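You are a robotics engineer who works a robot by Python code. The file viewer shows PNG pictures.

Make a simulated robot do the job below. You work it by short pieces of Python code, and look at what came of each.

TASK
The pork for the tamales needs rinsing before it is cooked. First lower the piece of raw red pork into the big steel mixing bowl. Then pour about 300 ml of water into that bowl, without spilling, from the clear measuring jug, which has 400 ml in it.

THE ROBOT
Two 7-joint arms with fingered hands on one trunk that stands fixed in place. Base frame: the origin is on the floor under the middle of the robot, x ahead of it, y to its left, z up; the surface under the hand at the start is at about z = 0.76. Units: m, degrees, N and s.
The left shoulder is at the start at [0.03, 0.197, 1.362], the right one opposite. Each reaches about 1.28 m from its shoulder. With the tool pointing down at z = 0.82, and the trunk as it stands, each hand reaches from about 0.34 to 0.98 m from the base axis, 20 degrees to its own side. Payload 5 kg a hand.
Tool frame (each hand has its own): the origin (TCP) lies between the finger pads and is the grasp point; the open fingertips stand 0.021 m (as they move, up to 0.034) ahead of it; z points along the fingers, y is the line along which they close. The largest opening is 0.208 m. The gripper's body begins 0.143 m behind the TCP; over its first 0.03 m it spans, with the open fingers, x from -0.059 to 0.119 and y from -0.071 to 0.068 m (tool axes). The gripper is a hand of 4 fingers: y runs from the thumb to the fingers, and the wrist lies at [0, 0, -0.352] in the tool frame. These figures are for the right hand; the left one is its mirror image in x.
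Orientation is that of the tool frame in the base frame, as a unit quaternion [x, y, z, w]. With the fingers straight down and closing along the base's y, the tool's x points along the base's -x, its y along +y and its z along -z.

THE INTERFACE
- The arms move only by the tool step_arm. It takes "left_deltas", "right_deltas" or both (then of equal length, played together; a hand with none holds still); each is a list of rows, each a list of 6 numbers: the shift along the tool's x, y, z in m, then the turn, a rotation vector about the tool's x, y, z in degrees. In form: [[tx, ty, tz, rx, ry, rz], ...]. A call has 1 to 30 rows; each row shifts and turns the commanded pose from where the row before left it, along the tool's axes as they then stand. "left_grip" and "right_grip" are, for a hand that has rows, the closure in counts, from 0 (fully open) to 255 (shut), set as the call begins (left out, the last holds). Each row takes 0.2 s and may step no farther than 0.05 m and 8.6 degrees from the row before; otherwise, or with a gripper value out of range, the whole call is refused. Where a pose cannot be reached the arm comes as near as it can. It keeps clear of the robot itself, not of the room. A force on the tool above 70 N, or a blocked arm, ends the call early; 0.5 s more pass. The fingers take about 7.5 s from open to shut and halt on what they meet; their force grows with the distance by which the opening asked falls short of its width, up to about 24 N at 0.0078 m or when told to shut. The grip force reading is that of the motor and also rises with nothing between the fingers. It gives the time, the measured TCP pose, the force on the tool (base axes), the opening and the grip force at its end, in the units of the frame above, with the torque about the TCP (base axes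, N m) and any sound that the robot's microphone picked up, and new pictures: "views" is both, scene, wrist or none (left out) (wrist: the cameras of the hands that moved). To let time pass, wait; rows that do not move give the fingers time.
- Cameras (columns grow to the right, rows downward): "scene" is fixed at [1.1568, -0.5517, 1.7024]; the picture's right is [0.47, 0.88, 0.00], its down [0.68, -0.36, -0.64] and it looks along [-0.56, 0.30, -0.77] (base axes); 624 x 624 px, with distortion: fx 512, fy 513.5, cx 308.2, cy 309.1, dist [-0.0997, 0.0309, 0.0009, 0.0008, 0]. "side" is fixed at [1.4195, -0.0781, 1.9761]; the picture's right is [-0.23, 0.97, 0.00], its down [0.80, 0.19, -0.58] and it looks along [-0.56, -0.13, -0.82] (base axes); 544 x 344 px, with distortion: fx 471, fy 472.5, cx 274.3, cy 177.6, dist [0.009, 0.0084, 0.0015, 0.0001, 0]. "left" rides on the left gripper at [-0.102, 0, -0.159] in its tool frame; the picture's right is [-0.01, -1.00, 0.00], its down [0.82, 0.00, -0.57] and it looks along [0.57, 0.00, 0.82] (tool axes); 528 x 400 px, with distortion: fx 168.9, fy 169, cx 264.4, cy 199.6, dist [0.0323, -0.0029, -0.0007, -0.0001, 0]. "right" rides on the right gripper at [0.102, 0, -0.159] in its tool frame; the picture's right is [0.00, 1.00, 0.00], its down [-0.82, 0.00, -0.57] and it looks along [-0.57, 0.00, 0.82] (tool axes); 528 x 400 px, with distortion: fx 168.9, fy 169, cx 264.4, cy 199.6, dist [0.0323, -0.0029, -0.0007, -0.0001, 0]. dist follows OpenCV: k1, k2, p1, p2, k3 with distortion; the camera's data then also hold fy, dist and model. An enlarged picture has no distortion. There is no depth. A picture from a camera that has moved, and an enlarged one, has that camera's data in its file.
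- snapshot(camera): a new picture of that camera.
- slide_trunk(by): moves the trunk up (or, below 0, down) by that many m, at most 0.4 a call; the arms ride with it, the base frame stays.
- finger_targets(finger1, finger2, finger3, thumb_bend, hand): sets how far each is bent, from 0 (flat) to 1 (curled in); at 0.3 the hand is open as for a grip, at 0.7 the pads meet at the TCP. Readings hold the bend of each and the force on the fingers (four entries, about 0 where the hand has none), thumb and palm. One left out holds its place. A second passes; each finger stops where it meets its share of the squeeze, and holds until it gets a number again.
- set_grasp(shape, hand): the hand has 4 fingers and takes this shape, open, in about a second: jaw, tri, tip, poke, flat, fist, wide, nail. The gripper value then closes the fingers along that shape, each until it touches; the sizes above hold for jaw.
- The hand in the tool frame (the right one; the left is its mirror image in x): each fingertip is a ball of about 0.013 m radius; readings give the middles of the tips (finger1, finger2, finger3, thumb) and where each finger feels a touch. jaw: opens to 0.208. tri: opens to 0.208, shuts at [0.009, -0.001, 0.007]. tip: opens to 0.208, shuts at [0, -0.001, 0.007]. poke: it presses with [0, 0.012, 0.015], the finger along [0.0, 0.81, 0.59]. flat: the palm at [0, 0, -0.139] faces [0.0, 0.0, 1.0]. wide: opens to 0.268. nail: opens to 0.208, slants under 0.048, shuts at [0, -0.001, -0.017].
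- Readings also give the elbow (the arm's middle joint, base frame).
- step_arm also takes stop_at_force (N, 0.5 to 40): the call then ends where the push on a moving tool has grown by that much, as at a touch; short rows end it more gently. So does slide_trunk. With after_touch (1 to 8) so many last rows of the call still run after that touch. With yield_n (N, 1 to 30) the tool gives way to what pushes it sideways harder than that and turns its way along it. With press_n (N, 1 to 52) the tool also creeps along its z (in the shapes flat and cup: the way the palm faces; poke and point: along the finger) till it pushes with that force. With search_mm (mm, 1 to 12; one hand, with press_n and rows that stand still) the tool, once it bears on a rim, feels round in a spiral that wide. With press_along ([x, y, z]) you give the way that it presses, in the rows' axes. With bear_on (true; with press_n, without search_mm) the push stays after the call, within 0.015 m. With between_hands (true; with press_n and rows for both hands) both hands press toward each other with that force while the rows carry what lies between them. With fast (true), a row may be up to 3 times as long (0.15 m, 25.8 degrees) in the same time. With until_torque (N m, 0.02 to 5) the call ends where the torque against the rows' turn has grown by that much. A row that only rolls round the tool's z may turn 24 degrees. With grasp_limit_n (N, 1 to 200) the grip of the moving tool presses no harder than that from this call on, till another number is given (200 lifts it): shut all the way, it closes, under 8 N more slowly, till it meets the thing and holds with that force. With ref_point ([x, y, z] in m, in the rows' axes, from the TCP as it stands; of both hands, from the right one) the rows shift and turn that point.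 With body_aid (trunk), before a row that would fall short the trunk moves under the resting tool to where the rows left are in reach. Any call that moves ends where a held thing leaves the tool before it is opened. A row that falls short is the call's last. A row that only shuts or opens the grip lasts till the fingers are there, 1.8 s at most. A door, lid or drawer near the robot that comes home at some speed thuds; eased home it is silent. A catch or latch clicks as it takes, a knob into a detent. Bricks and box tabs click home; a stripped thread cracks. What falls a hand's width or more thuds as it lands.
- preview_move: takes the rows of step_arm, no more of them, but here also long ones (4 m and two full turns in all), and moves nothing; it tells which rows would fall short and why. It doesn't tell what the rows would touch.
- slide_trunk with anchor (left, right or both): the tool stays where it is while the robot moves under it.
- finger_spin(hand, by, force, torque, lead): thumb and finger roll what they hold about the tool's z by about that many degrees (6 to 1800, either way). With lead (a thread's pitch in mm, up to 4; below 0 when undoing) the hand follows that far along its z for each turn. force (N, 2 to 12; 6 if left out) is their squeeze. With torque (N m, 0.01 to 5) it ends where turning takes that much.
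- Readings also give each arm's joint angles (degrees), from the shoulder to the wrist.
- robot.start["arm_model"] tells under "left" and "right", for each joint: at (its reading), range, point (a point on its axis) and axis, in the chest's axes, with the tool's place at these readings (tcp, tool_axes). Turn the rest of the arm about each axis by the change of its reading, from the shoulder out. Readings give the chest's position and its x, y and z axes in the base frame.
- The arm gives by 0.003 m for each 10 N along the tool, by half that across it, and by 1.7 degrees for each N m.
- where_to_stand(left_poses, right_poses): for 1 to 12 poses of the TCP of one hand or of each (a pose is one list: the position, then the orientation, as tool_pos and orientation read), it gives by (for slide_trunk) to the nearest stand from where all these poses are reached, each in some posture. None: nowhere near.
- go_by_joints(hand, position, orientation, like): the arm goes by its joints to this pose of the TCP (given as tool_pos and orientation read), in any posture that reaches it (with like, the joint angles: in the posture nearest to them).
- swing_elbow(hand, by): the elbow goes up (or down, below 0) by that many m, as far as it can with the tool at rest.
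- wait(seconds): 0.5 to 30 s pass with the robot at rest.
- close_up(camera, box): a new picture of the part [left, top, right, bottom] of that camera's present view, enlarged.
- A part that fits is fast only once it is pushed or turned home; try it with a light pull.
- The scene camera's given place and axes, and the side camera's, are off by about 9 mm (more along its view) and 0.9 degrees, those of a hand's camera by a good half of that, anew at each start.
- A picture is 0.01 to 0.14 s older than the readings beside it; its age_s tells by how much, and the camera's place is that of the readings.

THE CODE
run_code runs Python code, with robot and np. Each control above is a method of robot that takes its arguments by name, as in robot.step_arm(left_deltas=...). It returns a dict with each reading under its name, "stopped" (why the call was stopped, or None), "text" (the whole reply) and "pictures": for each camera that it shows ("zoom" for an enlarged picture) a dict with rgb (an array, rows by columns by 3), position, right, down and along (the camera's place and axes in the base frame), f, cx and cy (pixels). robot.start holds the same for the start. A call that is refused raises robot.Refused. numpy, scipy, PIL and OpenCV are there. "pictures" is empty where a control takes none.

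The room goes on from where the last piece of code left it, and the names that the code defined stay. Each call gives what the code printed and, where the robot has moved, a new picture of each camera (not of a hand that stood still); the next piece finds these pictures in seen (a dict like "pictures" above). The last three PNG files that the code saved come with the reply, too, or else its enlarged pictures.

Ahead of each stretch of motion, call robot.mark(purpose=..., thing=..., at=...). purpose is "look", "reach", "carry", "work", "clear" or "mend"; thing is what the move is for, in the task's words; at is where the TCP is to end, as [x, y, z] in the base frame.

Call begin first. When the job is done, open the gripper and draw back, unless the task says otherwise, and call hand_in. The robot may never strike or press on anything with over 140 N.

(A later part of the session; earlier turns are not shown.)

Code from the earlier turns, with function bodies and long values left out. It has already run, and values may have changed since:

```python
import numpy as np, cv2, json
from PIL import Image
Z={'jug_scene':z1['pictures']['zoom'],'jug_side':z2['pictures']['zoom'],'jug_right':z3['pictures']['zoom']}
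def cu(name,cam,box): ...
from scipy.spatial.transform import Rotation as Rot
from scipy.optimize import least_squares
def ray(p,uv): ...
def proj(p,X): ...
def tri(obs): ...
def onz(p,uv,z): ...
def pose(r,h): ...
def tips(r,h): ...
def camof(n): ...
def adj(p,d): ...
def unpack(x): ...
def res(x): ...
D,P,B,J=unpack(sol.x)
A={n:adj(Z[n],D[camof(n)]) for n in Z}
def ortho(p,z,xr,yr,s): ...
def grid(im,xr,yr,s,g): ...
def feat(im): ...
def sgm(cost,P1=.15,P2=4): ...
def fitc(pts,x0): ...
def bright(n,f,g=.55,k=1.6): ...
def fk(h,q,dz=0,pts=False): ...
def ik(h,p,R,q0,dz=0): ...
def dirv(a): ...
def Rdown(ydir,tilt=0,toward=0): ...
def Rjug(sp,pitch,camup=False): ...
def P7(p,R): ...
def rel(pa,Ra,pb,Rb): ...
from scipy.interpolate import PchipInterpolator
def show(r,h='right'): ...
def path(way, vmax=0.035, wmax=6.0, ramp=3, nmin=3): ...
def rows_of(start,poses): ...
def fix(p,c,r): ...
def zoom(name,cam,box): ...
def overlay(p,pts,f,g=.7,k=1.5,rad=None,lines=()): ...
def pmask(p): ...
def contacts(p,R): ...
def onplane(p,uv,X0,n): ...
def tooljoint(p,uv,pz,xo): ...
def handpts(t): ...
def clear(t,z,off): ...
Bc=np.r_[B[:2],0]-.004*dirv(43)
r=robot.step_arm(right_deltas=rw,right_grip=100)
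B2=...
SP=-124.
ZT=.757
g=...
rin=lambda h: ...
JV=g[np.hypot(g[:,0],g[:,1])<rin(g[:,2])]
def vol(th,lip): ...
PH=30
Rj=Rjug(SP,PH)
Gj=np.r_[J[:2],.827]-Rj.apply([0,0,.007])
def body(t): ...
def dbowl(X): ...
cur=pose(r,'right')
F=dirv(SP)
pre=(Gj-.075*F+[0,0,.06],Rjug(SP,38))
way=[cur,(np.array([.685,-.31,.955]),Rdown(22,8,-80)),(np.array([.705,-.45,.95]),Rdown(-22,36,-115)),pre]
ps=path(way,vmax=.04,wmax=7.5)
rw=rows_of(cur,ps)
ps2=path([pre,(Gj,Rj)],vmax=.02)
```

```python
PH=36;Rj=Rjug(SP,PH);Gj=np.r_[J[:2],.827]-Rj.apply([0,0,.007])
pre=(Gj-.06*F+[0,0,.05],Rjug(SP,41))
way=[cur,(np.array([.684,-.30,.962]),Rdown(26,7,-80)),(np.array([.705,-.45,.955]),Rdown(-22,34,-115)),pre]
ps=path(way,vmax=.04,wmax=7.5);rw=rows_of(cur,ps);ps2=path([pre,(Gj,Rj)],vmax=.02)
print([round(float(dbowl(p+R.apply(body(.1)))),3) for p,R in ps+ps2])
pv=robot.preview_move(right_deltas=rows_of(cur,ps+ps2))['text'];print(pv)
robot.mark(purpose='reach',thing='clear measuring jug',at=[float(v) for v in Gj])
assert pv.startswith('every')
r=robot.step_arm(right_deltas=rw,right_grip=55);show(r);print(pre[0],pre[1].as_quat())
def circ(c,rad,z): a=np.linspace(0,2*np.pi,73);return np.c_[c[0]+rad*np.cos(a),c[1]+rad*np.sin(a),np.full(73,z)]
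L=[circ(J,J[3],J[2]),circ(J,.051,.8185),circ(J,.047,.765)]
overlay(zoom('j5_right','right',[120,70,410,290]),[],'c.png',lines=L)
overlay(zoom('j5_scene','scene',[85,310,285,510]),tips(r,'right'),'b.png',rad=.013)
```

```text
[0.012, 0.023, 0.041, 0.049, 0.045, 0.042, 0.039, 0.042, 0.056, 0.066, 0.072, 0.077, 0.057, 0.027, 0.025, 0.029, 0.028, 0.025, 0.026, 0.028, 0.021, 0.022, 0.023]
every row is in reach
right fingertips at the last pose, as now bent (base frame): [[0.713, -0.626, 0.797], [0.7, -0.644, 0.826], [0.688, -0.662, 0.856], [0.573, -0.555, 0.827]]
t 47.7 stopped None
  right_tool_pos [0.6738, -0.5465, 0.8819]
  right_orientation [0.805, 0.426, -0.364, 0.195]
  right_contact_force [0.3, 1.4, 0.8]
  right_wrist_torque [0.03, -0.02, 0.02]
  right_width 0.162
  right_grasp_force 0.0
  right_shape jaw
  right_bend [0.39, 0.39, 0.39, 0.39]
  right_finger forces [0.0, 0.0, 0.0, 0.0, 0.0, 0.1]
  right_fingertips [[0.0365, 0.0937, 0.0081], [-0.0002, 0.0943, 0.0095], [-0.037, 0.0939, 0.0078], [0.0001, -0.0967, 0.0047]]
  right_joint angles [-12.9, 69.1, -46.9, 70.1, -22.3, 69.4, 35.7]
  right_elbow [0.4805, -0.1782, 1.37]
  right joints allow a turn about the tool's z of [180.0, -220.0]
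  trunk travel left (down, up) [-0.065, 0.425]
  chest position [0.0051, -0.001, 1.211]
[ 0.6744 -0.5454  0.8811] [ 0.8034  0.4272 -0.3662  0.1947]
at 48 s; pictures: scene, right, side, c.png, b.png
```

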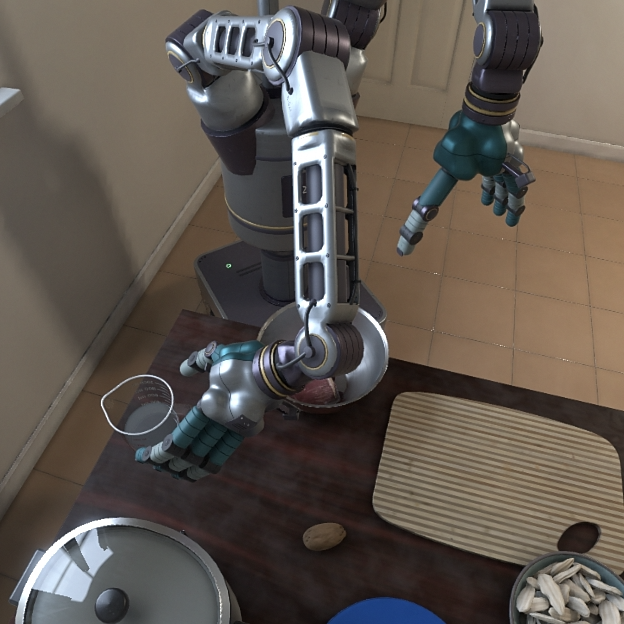

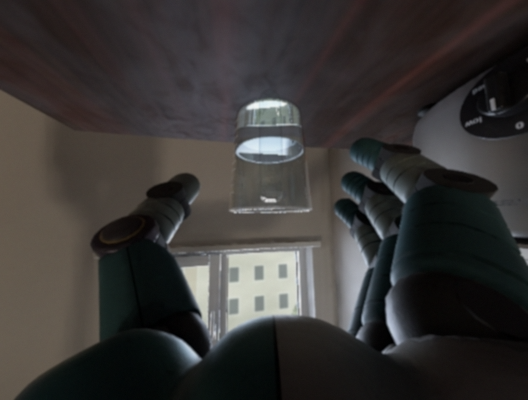

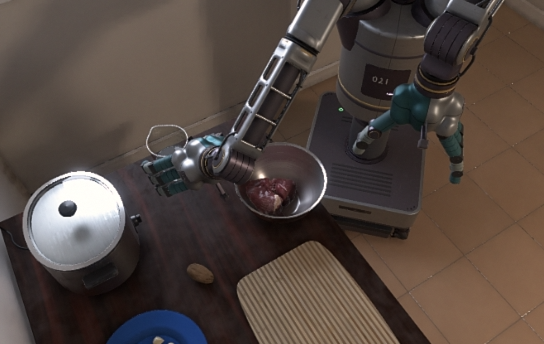

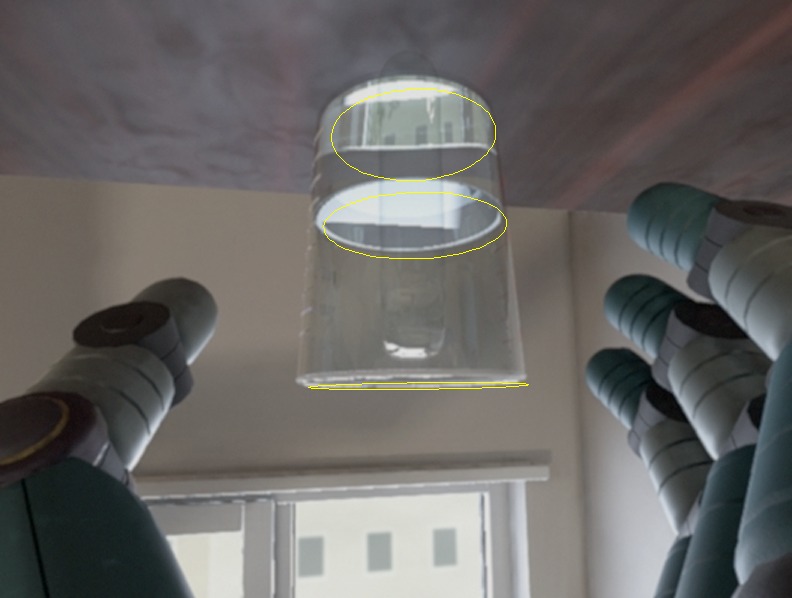

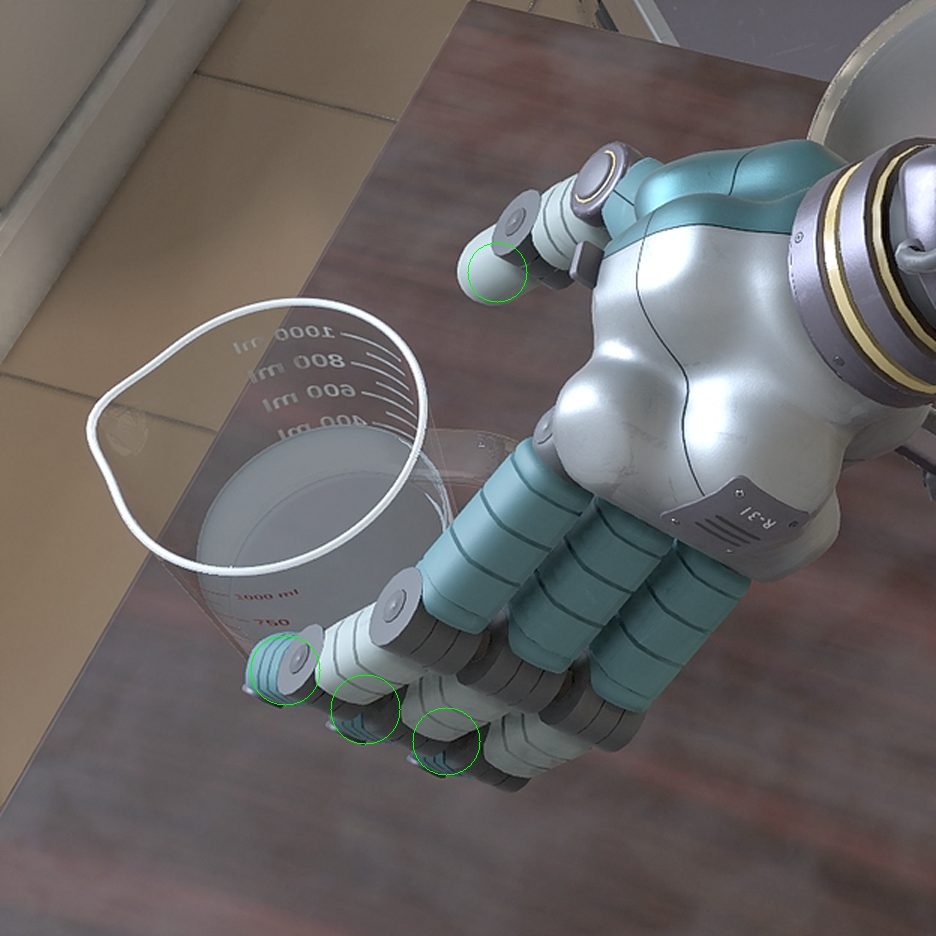

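```python
Gj=np.r_[J[:2],.826]-Rj.apply([0,0,.007])+.001*F
cur=pose(r,'right');ps=path([cur,(Gj,Rj)],vmax=.02);rw=rows_of(cur,ps)
r=robot.step_arm(right_deltas=rw,right_grip=75);show(r);print(Gj,tips(r,'right'))
zoom('j6_right','right',[120,100,410,320])
if r['stopped'] is None and max(r['right_finger forces'])<.6:
    r=robot.step_arm(right_deltas=[[0]*6]*3,right_grip=255);show(r);print(tips(r,'right'))
overlay(zoom('j7_right','right',[120,100,410,320]),[],'c.png',lines=L)
overlay(zoom('j7_scene','scene',[85,350,235,500]),[],'b.png',lines=L[:2])
overlay(zoom('j7_side','side',[110,110,250,200]),[],'a.png',lines=L[:2])
```

```text
t 49.6 stopped None
  right_tool_pos [0.64, -0.5951, 0.8284]
  right_orientation [0.785, 0.42, -0.402, 0.214]
  right_contact_force [-0.1, -0.7, 0.4]
  right_wrist_torque [0.0, 0.01, -0.01]
  right_width 0.1464
  right_grasp_force 0.0
  right_shape jaw
  right_bend [0.42, 0.42, 0.42, 0.42]
  right_finger forces [0.1, 0.0, 0.0, 0.0, 0.0, 0.1]
  right_fingertips [[0.0363, 0.0863, 0.0078], [-0.0001, 0.0856, 0.0079], [-0.0374, 0.0864, 0.0085], [0.0003, -0.0891, 0.0065]]
  right_joint angles [-9.6, 74.4, -48.7, 70.8, -24.6, 65.7, 37.9]
  right_elbow [0.4978, -0.1877, 1.3209]
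  right joints allow a turn about the tool's z of [180.0, -230.0]
  trunk travel left (down, up) [-0.065, 0.425]
  chest position [0.005, -0.0012, 1.211]
[ 0.6403 -0.596   0.8301] [[ 0.72   -0.6306  0.7943]
 [ 0.7076 -0.648   0.8237]
 [ 0.6959 -0.6671  0.8536]
 [ 0.5631 -0.5498  0.8245]]
t 52.7 stopped None
  right_tool_pos [0.6408, -0.5953, 0.8293]
  right_orientation [0.786, 0.42, -0.401, 0.213]
  right_contact_force [-0.6, -0.5, -0.2]
  right_mean force [0.28, -0.59, 0.01]
  right_wrist_torque [-0.01, -0.09, 0.03]
  right_width 0.1001
  right_grasp_force 23.8
  right_shape jaw
  right_bend [0.52, 0.5, 0.51, 0.5]
  right_finger forces [7.9, 7.6, 8.6, 0.0, 23.7, 0.1]
  right_fingertips [[0.0366, 0.0595, 0.0085], [-0.0002, 0.0638, 0.008], [-0.0372, 0.0614, 0.0081], [-0.0003, -0.0671, 0.0063]]
  right_touch [[0.0352, 0.0489, 0.0089], [0.001, 0.0539, 0.0058], [-0.0352, 0.0512, 0.0047], [0.0008, -0.0548, 0.0045]]
  right_joint angles [-9.6, 74.4, -48.7, 70.9, -24.6, 65.5, 37.9]
  right_elbow [0.4978, -0.1877, 1.3209]
  right joints allow a turn about the tool's z of [180.0, -230.0]
  trunk travel left (down, up) [-0.065, 0.425]
  chest position [0.0051, -0.0014, 1.211]
[[ 0.6983 -0.6162  0.7946]
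 [ 0.6901 -0.6363  0.8246]
 [ 0.676  -0.6531  0.8545]
 [ 0.5821 -0.5623  0.826 ]]
at 53 s; pictures: scene, right, side, c.png, b.png, a.png
```

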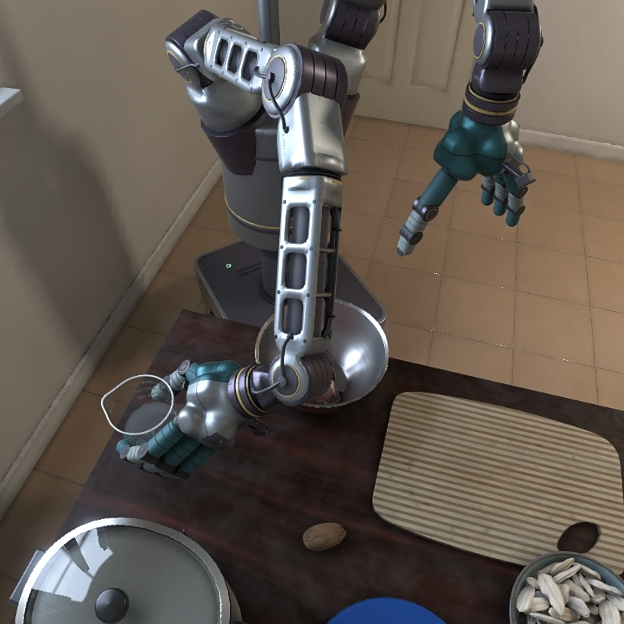

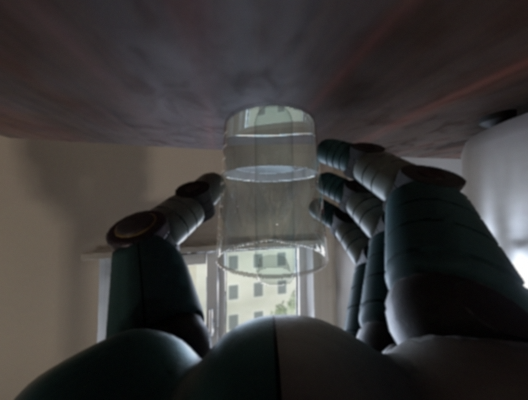

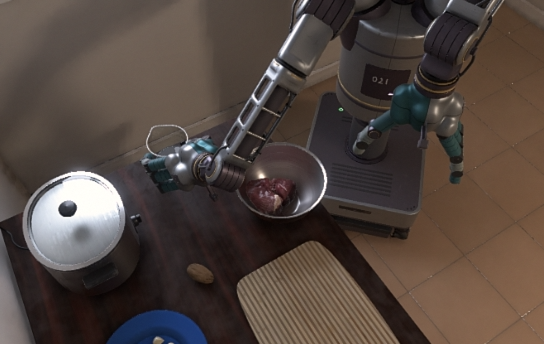

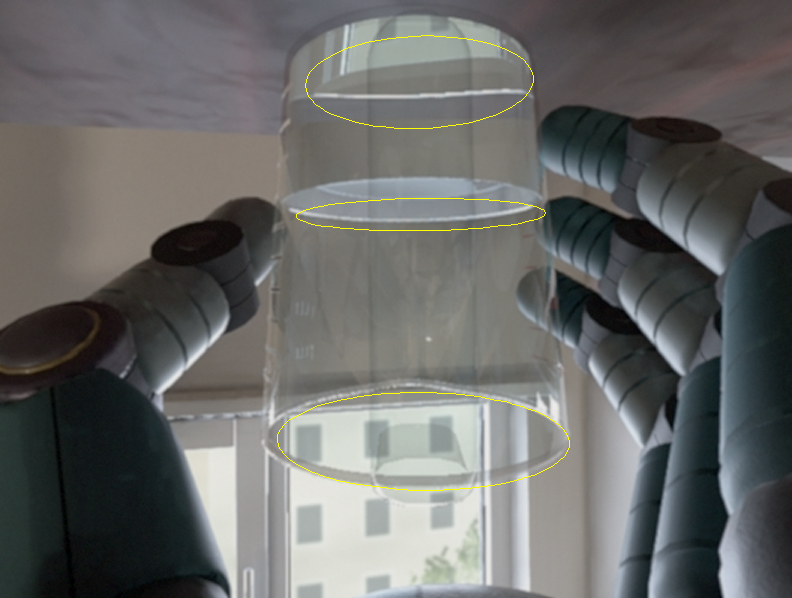

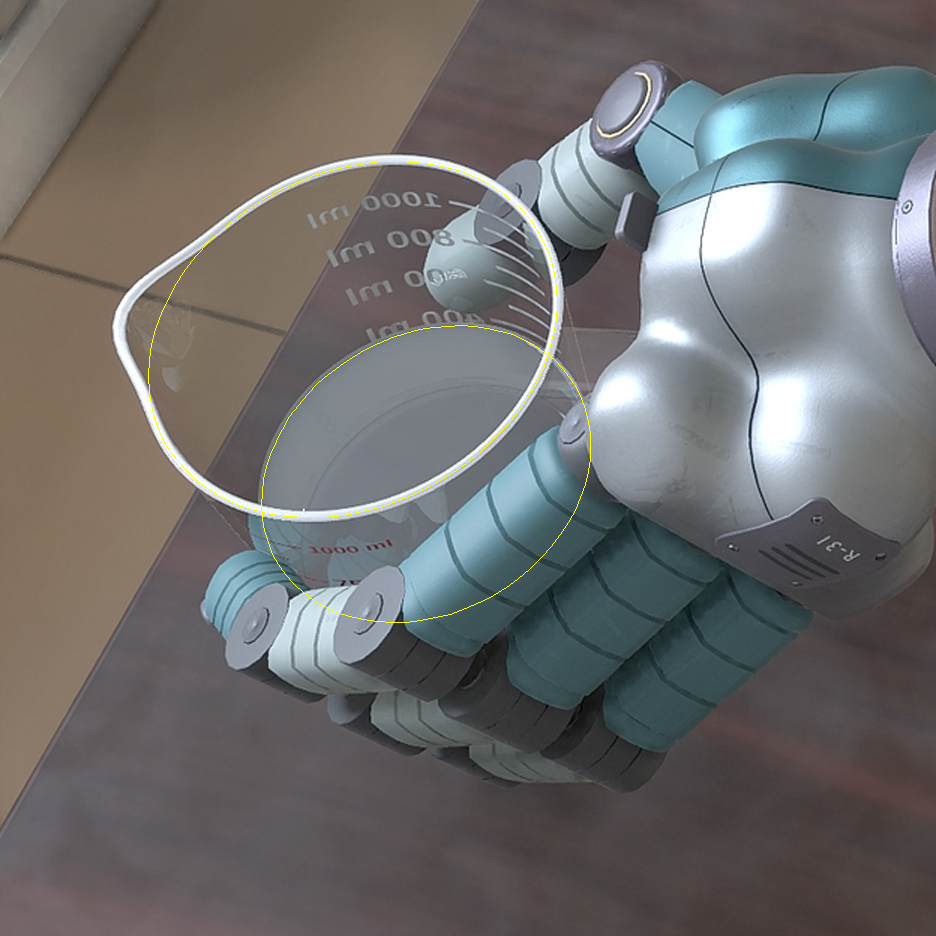

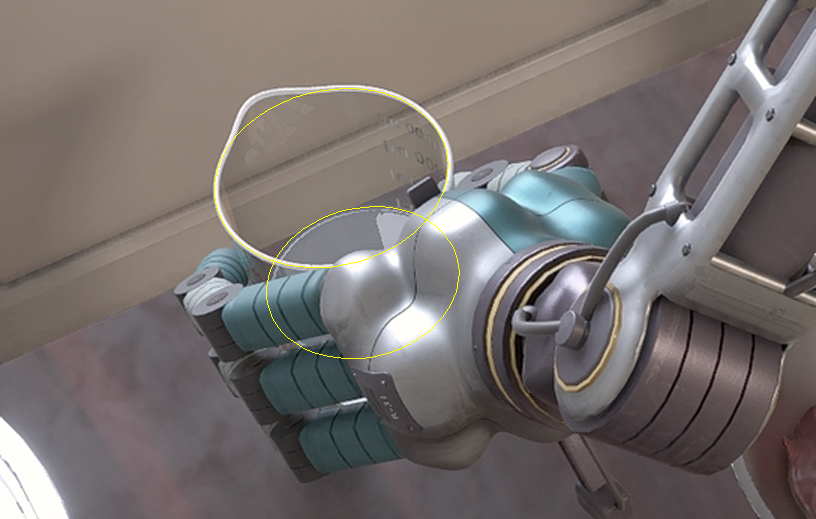

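```python
rg=r;pg,Rg=pose(r,'right')
RJ0=Rot.from_euler('z',SP,degrees=True);PJ0=np.r_[J[:2],ZT]
RJT=RJ0.inv()*Rg;PJT=RJ0.inv().apply(pg-PJ0)   # tool in the jug's frame
LIP=np.array([.070,0,.149])
def jugR(sp,th): return Rot.from_euler('ZY',[sp,th],degrees=True)
def tool_from_lip(lip,sp,th): R=jugR(sp,th);return (np.array(lip)+R.apply(PJT-LIP),R*RJT)
def jug_from_tool(p,R): RJ=R*RJT.inv();return p-RJ.apply(PJT),RJ
def lipz(th): t=np.radians(th);return .883+.014+(.147*np.cos(t)-.023*np.sin(t))/(.147*np.sin(t)+.023*np.cos(t))*.105
SP2=-10.
def pour(th): return tool_from_lip(np.r_[B2,lipz(th)]-.028*dirv(SP2),SP2,th)
print(PJT,pour(46)[0],pour(70)[0],lipz(46),lipz(53),lipz(70))
robot.mark(purpose='carry',thing='clear measuring jug',at=[float(v) for v in pour(46)[0]])
cur=(pg,Rg);ps=path([cur,(pg+[0,.003,.05],Rg)],vmax=.014,ramp=2)
r=robot.step_arm(right_deltas=rows_of(cur,ps));show(r)
def juglines(r):
    p,R=jug_from_tool(*pose(r,'right'));return [p+R.apply(circ([0,0],J[3],.1494)),p+R.apply(circ([0,0],.047,.008)),p+R.apply(np.array([[.0587,0,.149],LIP]))]
zoom('j8_right','right',[120,100,410,320])
Image.fromarray(np.hstack([Z['j7_right']['rgb'],Z['j8_right']['rgb']])).save('c.png')
overlay(zoom('j8_scene','scene',[70,330,230,490]),[],'b.png',lines=juglines(r))
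```

```text
[-0.0055  0.      0.0723] [ 0.5433 -0.2253  0.9718] [ 0.5529 -0.2269  0.9623] 0.970815637962445 0.9530823282619943 0.9176143621678039
t 54.2 stopped None
  right_tool_pos [0.6429, -0.5927, 0.8791]
  right_orientation [0.785, 0.421, -0.401, 0.213]
  right_contact_force [0.6, 0.1, -5.5]
  right_wrist_torque [0.01, 0.01, -0.01]
  right_width 0.1001
  right_grasp_force 24.0
  right_shape jaw
  right_bend [0.52, 0.5, 0.51, 0.5]
  right_finger forces [7.9, 7.7, 8.5, 0.0, 24.3, 0.0]
  right_fingertips [[0.0366, 0.0595, 0.0085], [-0.0002, 0.0638, 0.008], [-0.0372, 0.0614, 0.0081], [-0.0003, -0.0671, 0.0063]]
  right_touch [[0.0349, 0.049, 0.0094], [0.0013, 0.0542, 0.0061], [-0.0349, 0.0524, 0.0051], [-0.0001, -0.0555, 0.0035]]
  right_joint angles [-12.0, 70.4, -49.5, 73.0, -25.3, 67.2, 36.2]
  right_elbow [0.4871, -0.183, 1.3623]
  right joints allow a turn about the tool's z of [180.0, -230.0]
  trunk travel left (down, up) [-0.065, 0.425]
  chest position [0.0054, -0.0016, 1.211]
at 54 s; pictures: scene, right, side, c.png, b.png
```

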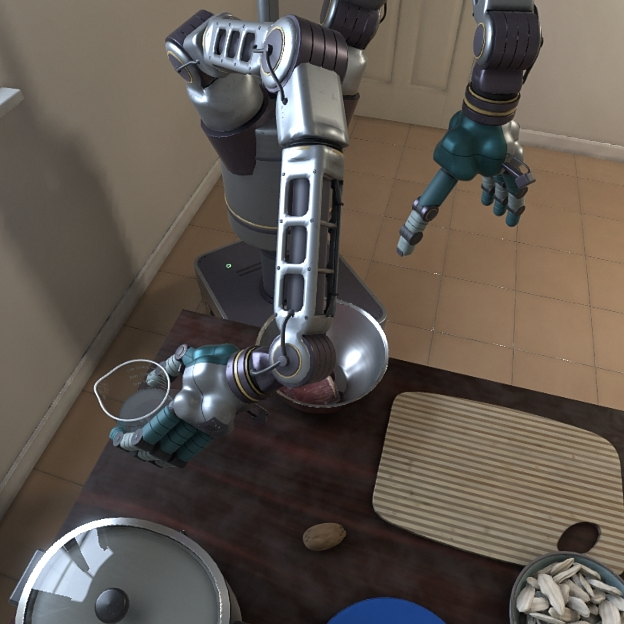

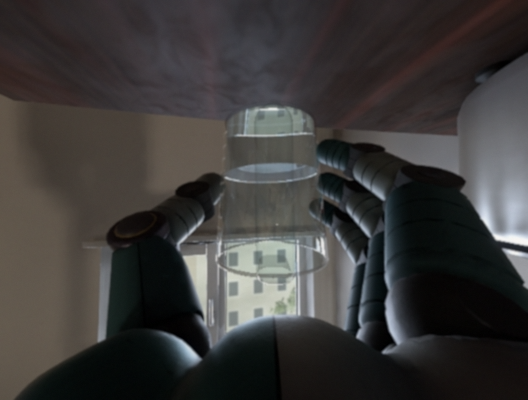

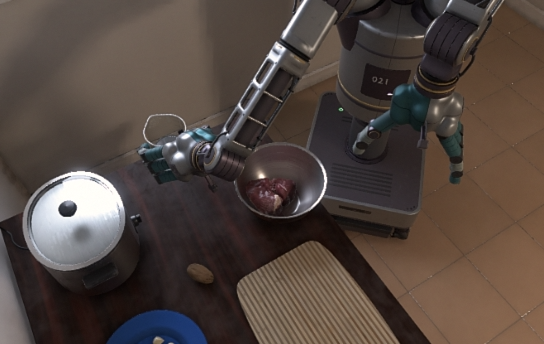

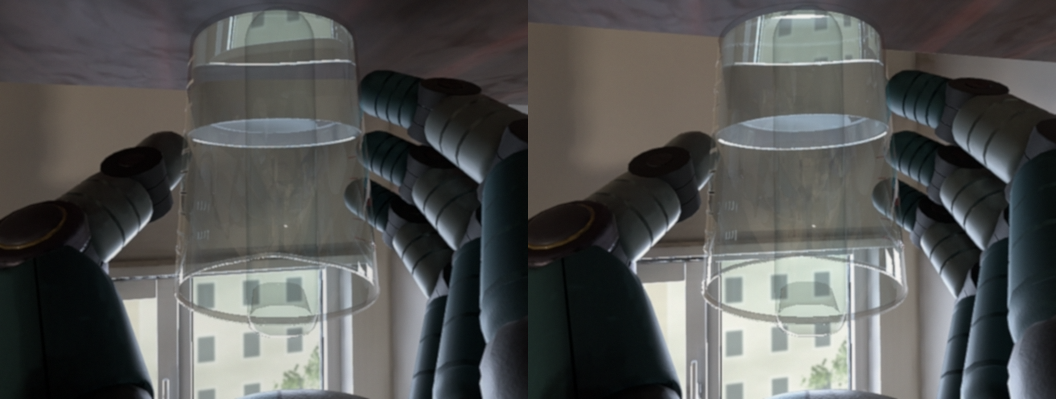

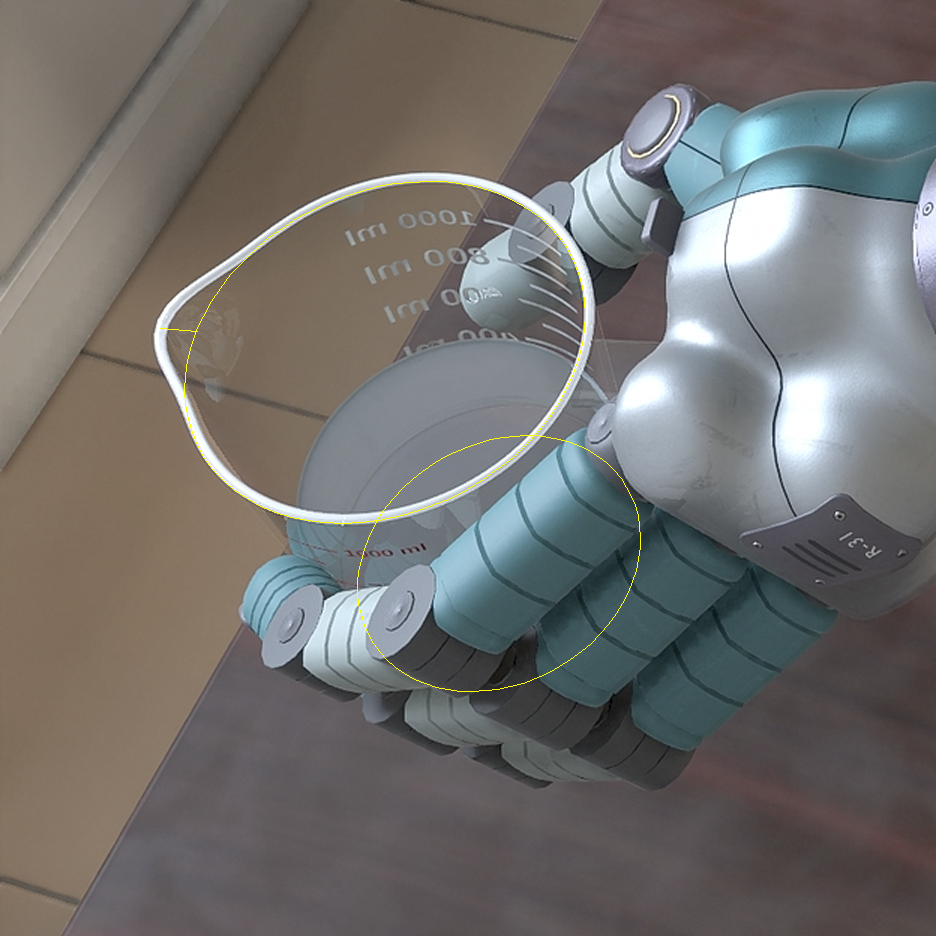

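```python
JS=np.vstack([circ([0,0],.049+h*.075,h) for h in np.arange(0,.151,.01)]+[np.array([[.072,0,.149],[.066,0,.14],[.061,0,.13],[-.1,0,.03],[-.105,0,.13]])])
def drim(X):
    rr=np.linalg.norm(X[:,:2]-B2,axis=1);return (np.hypot(rr-.1265,X[:,2]-.880)-.0045).min()
pl,Rl=pose(r,'left');LH=pl+Rl.apply(np.vstack([body(.085)*[-1,1,1],[[0,-.135,.006],[0,-.13,-.03],[.016,-.125,-.03],[-.016,-.125,-.03]]]))
def jpath(keys,n,ramp=6):
    keys=np.array(keys,float);f=PchipInterpolator(keys[:,0],keys[:,1:])
    i=np.arange(n)+.5;v=np.sin(np.pi/2*np.minimum(1,np.minimum(i,n-i)/ramp))**1.5
    return [(k[:3],jugR(k[3],k[4])*RJT) for k in f(np.cumsum(v)/v.sum())]
cur=pose(r,'right');SP2=-12.
e=pour(45)[0]
ps=jpath([[0,*cur[0],SP,0],[.25,.638,-.52,.975,-100,5],[.6,.60,-.37,1.005,-60,21],[.85,.56,-.27,.997,-29,35],[1,*e,SP2,45]],28)
q=np.array(r['right_joint angles'])
for p,R in ps+[pour(t) for t in(50,55,60,65,70,74)]:
    pj,RJ=jug_from_tool(p,R);X=np.vstack([pj+RJ.apply(JS),p+R.apply(body(.064))]);q,er=ik('right',p,R,q,-.15)
    print(p,round(drim(X),3),round(np.linalg.norm(X[:,None]-LH[None],axis=2).min(),3),np.round(q),round(er,1))
rw=rows_of(cur,ps);print(np.abs(np.array(rw)).max(0))
print(robot.preview_move(right_deltas=rw+[rel(*ps[-1],*pour(72))])['text'])
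```

```text
[ 0.6429 -0.5922  0.8802] 0.038 0.261 [-11.  71. -49.  72. -25.  68.  36.] 0.0
[ 0.6429 -0.5897  0.8854] 0.035 0.255 [-12.  70. -49.  73. -26.  67.  36.] 0.0
[ 0.6428 -0.5846  0.896 ] 0.031 0.243 [-14.  69. -50.  76. -27.  65.  35.] 0.0
[ 0.6425 -0.5766  0.9112] 0.032 0.226 [-17.  67. -50.  80. -28.  63.  35.] 0.0
[ 0.6419 -0.5659  0.9293] 0.034 0.204 [-20.  64. -51.  84. -30.  59.  35.] 0.0
[ 0.6409 -0.5532  0.9472] 0.052 0.183 [-23.  61. -52.  89. -33.  56.  34.] 0.0
[ 0.6398 -0.5394  0.962 ] 0.07 0.169 [-27.  58. -52.  94. -35.  53.  34.] 0.0
[ 0.6385 -0.5249  0.9726] 0.075 0.158 [-30.  56. -53.  99. -38.  49.  33.] 0.0
[ 0.6367 -0.5094  0.9792] 0.073 0.147 [-33.  54. -54. 103. -40.  45.  33.] 0.0
[ 0.6338 -0.4922  0.9851] 0.074 0.144 [-36.  51. -55. 107. -43.  42.  32.] 0.0
[ 0.6298 -0.4736  0.9904] 0.062 0.146 [-39.  48. -55. 112. -46.  38.  32.] 0.0
[ 0.6249 -0.454   0.9951] 0.055 0.136 [-42.  45. -56. 116. -49.  35.  31.] 0.0
[ 0.6194 -0.434   0.999 ] 0.051 0.134 [-45.  42. -57. 119. -51.  32.  29.] 0.0
[ 0.6136 -0.4138  1.002 ] 0.047 0.133 [-47.  39. -57. 122. -54.  30.  27.] 0.0
[ 0.6075 -0.394   1.004 ] 0.043 0.14 [-49.  36. -57. 125. -56.  28.  25.] 0.0
[ 0.6016 -0.3749  1.005 ] 0.038 0.146 [-50.  32. -57. 127. -58.  26.  22.] 0.0
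[ 0.5954 -0.3566  1.0048] 0.034 0.146 [-50.  29. -56. 129. -60.  25.  18.] 0.0
[ 0.5883 -0.3383  1.0041] 0.031 0.144 [-50.  26. -54. 131. -60.  25.  13.] 0.0
[ 0.5806 -0.3201  1.0029] 0.029 0.132 [-48.  22. -52. 132. -60.  24.   7.] 0.0
[ 0.5729 -0.3024  1.0013] 0.028 0.126 [-46.  19. -48. 133. -57.  24.  -1.] 0.0
[ 0.5658 -0.2853  0.9992] 0.025 0.125 [-43.  17. -44. 133. -54.  24. -10.] 0.0
[ 0.5597 -0.269   0.9968] 0.023 0.124 [-39.  16. -40. 133. -48.  25. -20.] 0.0
[ 0.5545 -0.2539  0.9923] 0.017 0.109 [-35.  16. -35. 132. -43.  26. -30.] 0.0
[ 0.5503 -0.2409  0.9859] 0.012 0.095 [-31.  16. -31. 131. -38.  27. -39.] 0.0
[ 0.5472 -0.2309  0.9797] 0.012 0.084 [-28.  17. -28. 131. -34.  28. -45.] 0.0
[ 0.5453 -0.2244  0.9754] 0.012 0.078 [-26.  18. -26. 130. -32.  29. -49.] 0.0
[ 0.5444 -0.2212  0.9732] 0.012 0.075 [-25.  18. -25. 129. -31.  29. -51.] 0.0
[ 0.5442 -0.2206  0.9727] 0.013 0.075 [-25.  18. -25. 129. -31.  29. -52.] 0.0
[ 0.5446 -0.2207  0.9689] 0.013 0.071 [-21.  20. -22. 125. -24.  35. -58.] 0.0
[ 0.5457 -0.2209  0.9663] 0.014 0.068 [-18.  23. -19. 120. -19.  41. -63.] 0.0
[ 0.5476 -0.2213  0.9645] 0.015 0.067 [-15.  25. -18. 116. -16.  47. -67.] 0.0
[ 0.5503 -0.2219  0.9633] 0.015 0.067 [-13.  28. -16. 111. -13.  53. -70.] 0.0
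[ 0.5537 -0.2226  0.9623] 0.015 0.069 [-11.  32. -16. 105. -10.  59. -73.] 0.0
[ 0.557  -0.2233  0.9615] 0.015 0.072 [ -9.  35. -15. 101.  -9.  64. -74.] 0.0
[0.0171 0.0109 0.0198 3.5141 2.7573 5.0513]
every row is in reach
right fingertips at the last pose, as now bent (base frame): [[0.531, -0.156, 0.964], [0.566, -0.159, 0.953], [0.6, -0.169, 0.941], [0.54, -0.287, 0.956]]
at 54 s; pictures: scene, side
```

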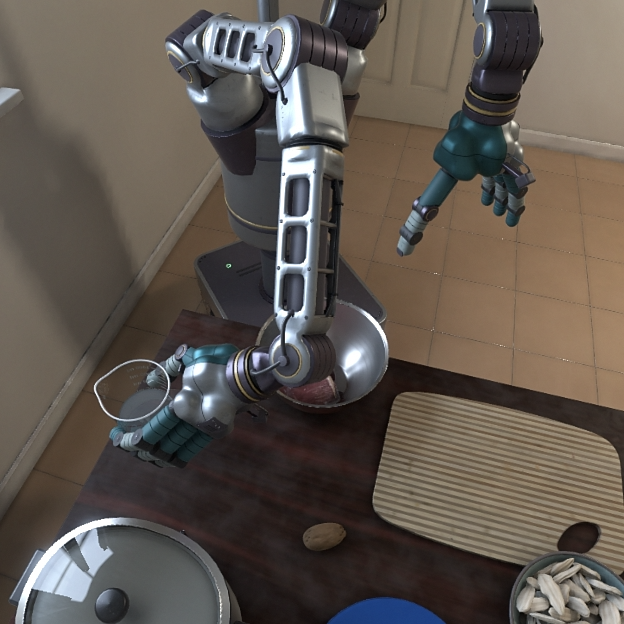

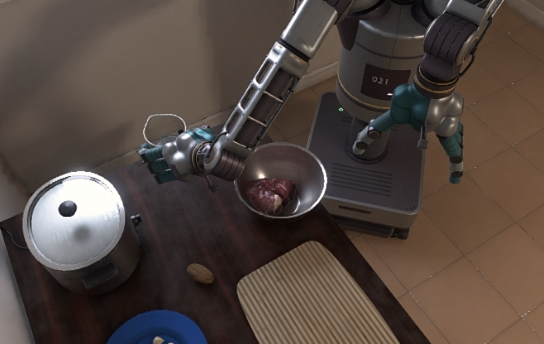

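```python
robot.mark(purpose='carry',thing='clear measuring jug',at=[float(v) for v in ps[-1][0]])
r=robot.step_arm(right_deltas=rw);show(r)
r=robot.wait(seconds=1.5);print(r['text'])
def jstate(r):
    p,R=jug_from_tool(*pose(r,'right'));return R.as_euler('ZYX',degrees=True),p+R.apply(LIP)
print(jstate(r),B2)
zoom('j9_right','right',[120,100,410,320])
Image.fromarray(np.hstack([Z['j7_right']['rgb'],Z['j9_right']['rgb']])).save('c.png')
overlay(zoom('j9_scene','scene',[225,170,405,350]),[],'b.png',lines=juglines(r))
overlay(zoom('j9_left','left',[330,110,528,290]),[],'a.png',lines=juglines(r))
```

```text
t 60.0 stopped None
  right_tool_pos [0.5439, -0.219, 0.9722]
  right_orientation [0.108, 0.991, -0.009, 0.075]
  right_contact_force [0.1, -0.7, -4.4]
  right_wrist_torque [0.0, -0.03, -0.02]
  right_width 0.1
  right_grasp_force 23.9
  right_shape jaw
  right_bend [0.52, 0.5, 0.51, 0.5]
  right_finger forces [7.6, 7.9, 8.5, 0.0, 24.5, 0.0]
  right_fingertips [[0.0366, 0.0595, 0.0085], [-0.0002, 0.0638, 0.008], [-0.0372, 0.0614, 0.0081], [-0.0003, -0.0671, 0.0063]]
  right_touch [[0.0347, 0.0491, 0.0103], [0.001, 0.0536, 0.0059], [-0.0353, 0.052, 0.0044], [-0.0002, -0.0556, 0.0037]]
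  right_joint angles [-26.4, 17.6, -25.6, 129.6, -30.6, 29.8, -50.5]
  right_elbow [0.1985, -0.2904, 1.6518]
  right joints allow a turn about the tool's z of [310.0, -140.0]
  trunk travel left (down, up) [-0.065, 0.425]
  chest position [0.0043, -0.0013, 1.2106]
t: 61.6
left_tool_pos: [0.65, 0.066, 1.0463]
left_orientation: [0.0, 1.0, 0.001, -0.001]
left_contact_force: [0.4, -0.5, 0.0]
left_mean force: [0.17, -0.19, 0.06]
left_wrist_torque: [0.01, -0.04, 0.0]
left_width: 0.208
left_grasp_force: 0.0
left_shape: jaw
left_bend: [0.3, 0.3, 0.3, 0.3]
left_finger forces: [0.0, 0.1, 0.1, 0.1, 0.1, 0.0]
left_fingertips: [[-0.0367, 0.1173, 0.0086], [0.0001, 0.1176, 0.0088], [0.0364, 0.1173, 0.0076], [-0.0002, -0.1194, 0.0058]]
left_joint angles: [-22.4, 30.8, -7.2, 100.2, -18.9, 56.3, 117.6]
left_elbow: [0.2936, 0.2336, 1.6115]
right_tool_pos: [0.5443, -0.219, 0.9722]
right_orientation: [0.105, 0.991, -0.009, 0.079]
right_contact_force: [1.3, -0.1, -5.5]
right_mean force: [0.11, 0.17, -5.41]
right_wrist_torque: [-0.01, -0.07, -0.03]
right_width: 0.1
right_grasp_force: 24.5
right_shape: jaw
right_bend: [0.52, 0.5, 0.51, 0.5]
right_finger forces: [7.5, 8.0, 8.5, 0.0, 24.5, 0.0]
right_fingertips: [[0.0366, 0.0595, 0.0085], [-0.0002, 0.0638, 0.008], [-0.0372, 0.0614, 0.0081], [-0.0003, -0.0671, 0.0063]]
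right_touch: [[0.0352, 0.0492, 0.0109], [0.0014, 0.0538, 0.006], [-0.0351, 0.0523, 0.0052], [-0.0001, -0.0551, 0.0042]]
right_joint angles: [-26.7, 17.5, -25.9, 130.0, -31.4, 29.1, -50.2]
right_elbow: [0.201, -0.2856, 1.654]
trunk travel left (down, up): [-0.065, 0.425]
chest position: [0.0042, -0.0012, 1.2106]
chest axes: [[1.0, 0.0, -0.0037], [0.0, 1.0, 0.0005], [0.0037, -0.0005, 1.0]]
(array([-12.4233,  44.8746,  -0.1627]), array([ 0.6494, -0.2419,  0.9733])) [ 0.6769 -0.2488]
at 62 s; pictures: scene, right, side, c.png, b.png, a.png
```

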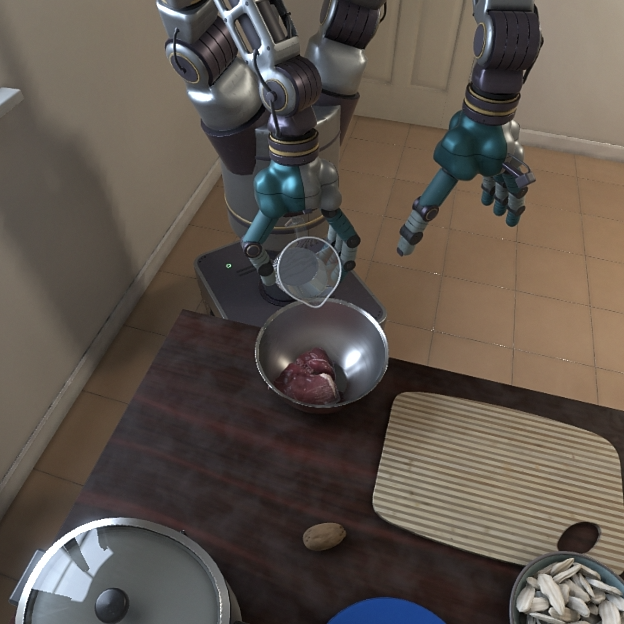

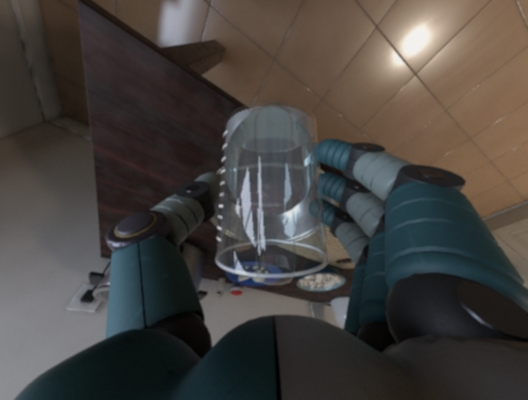

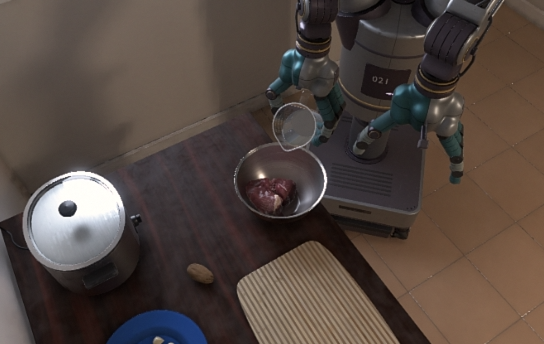

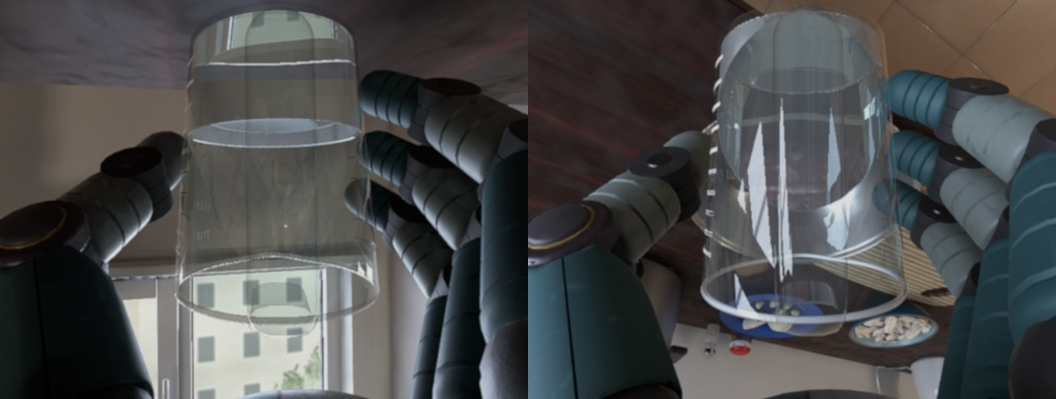

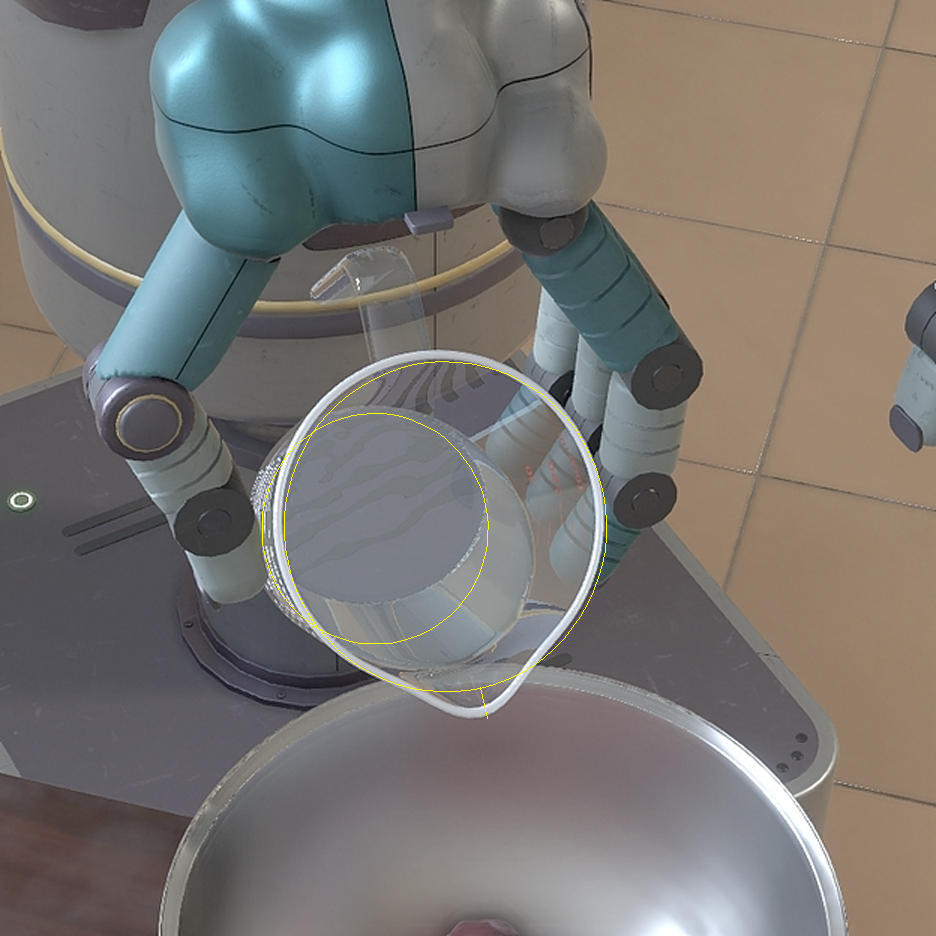

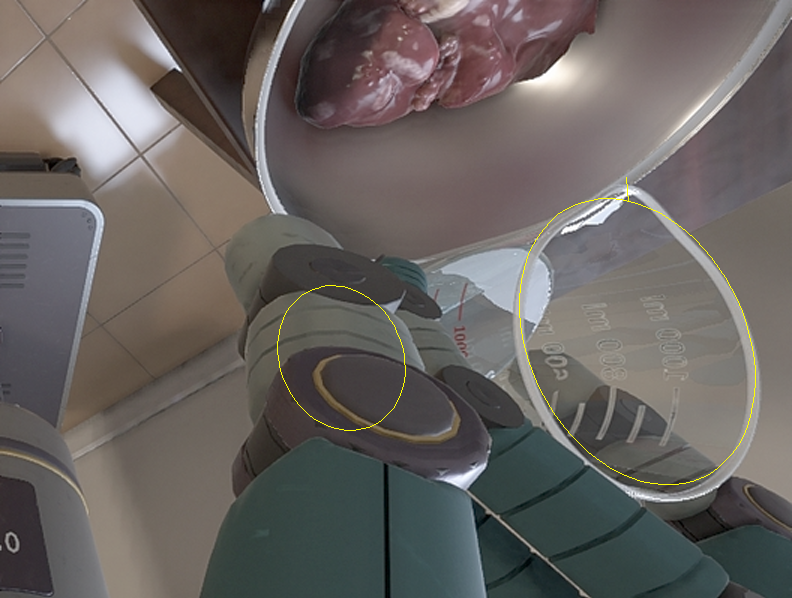

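```python
W=[(44.9,r['right_mean force'][2])]
robot.mark(purpose='work',thing='clear measuring jug',at=[float(v) for v in pour(69)[0]])
cur=pose(r,'right')
ths=np.r_[45.4,46.1,47,48,49,np.arange(49.8,62.7,.58),62.85,63]
p45,R45=pour(44.9);dp=cur[0]-p45;dR=(cur[1]*R45.inv()).as_rotvec()
ps=[]
for i,t in enumerate(ths):
    w=max(0,1-(i+1)/8);p,R=pour(t);ps.append((p+w*dp,Rot.from_rotvec(w*dR)*R))
print(len(ps))
r=robot.step_arm(right_deltas=rows_of(cur,ps),views='scene');print(r['t'],r['stopped'],r['right_contact_force'],jstate(r))
Image.fromarray(cv2.resize(r['pictures']['scene']['rgb'][220:430,220:430],None,fx=4,fy=4,interpolation=cv2.INTER_CUBIC)).save('a.png')
r=robot.wait(seconds=1.5);print(r['t'],r['right_mean force'],jstate(r));W.append((jstate(r)[0][1],r['right_mean force'][2]))
overlay(zoom('p1_scene','scene',[225,230,415,420]),[],'b.png')
overlay(zoom('p1_right','right',[150,90,410,290]),[],'c.png')
```

```text
30
68.1 None [0.0, 0.1, -5.5] (array([-12.0995,  63.4444,  -0.3285]), array([ 0.6505, -0.2416,  0.9304]))
70.0 [0.12, -0.08, -4.32] (array([-11.92  ,  63.2184,  -0.2527]), array([ 0.6509, -0.2415,  0.9311]))
at 71 s; pictures: scene, right, side, a.png, b.png, c.png
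```

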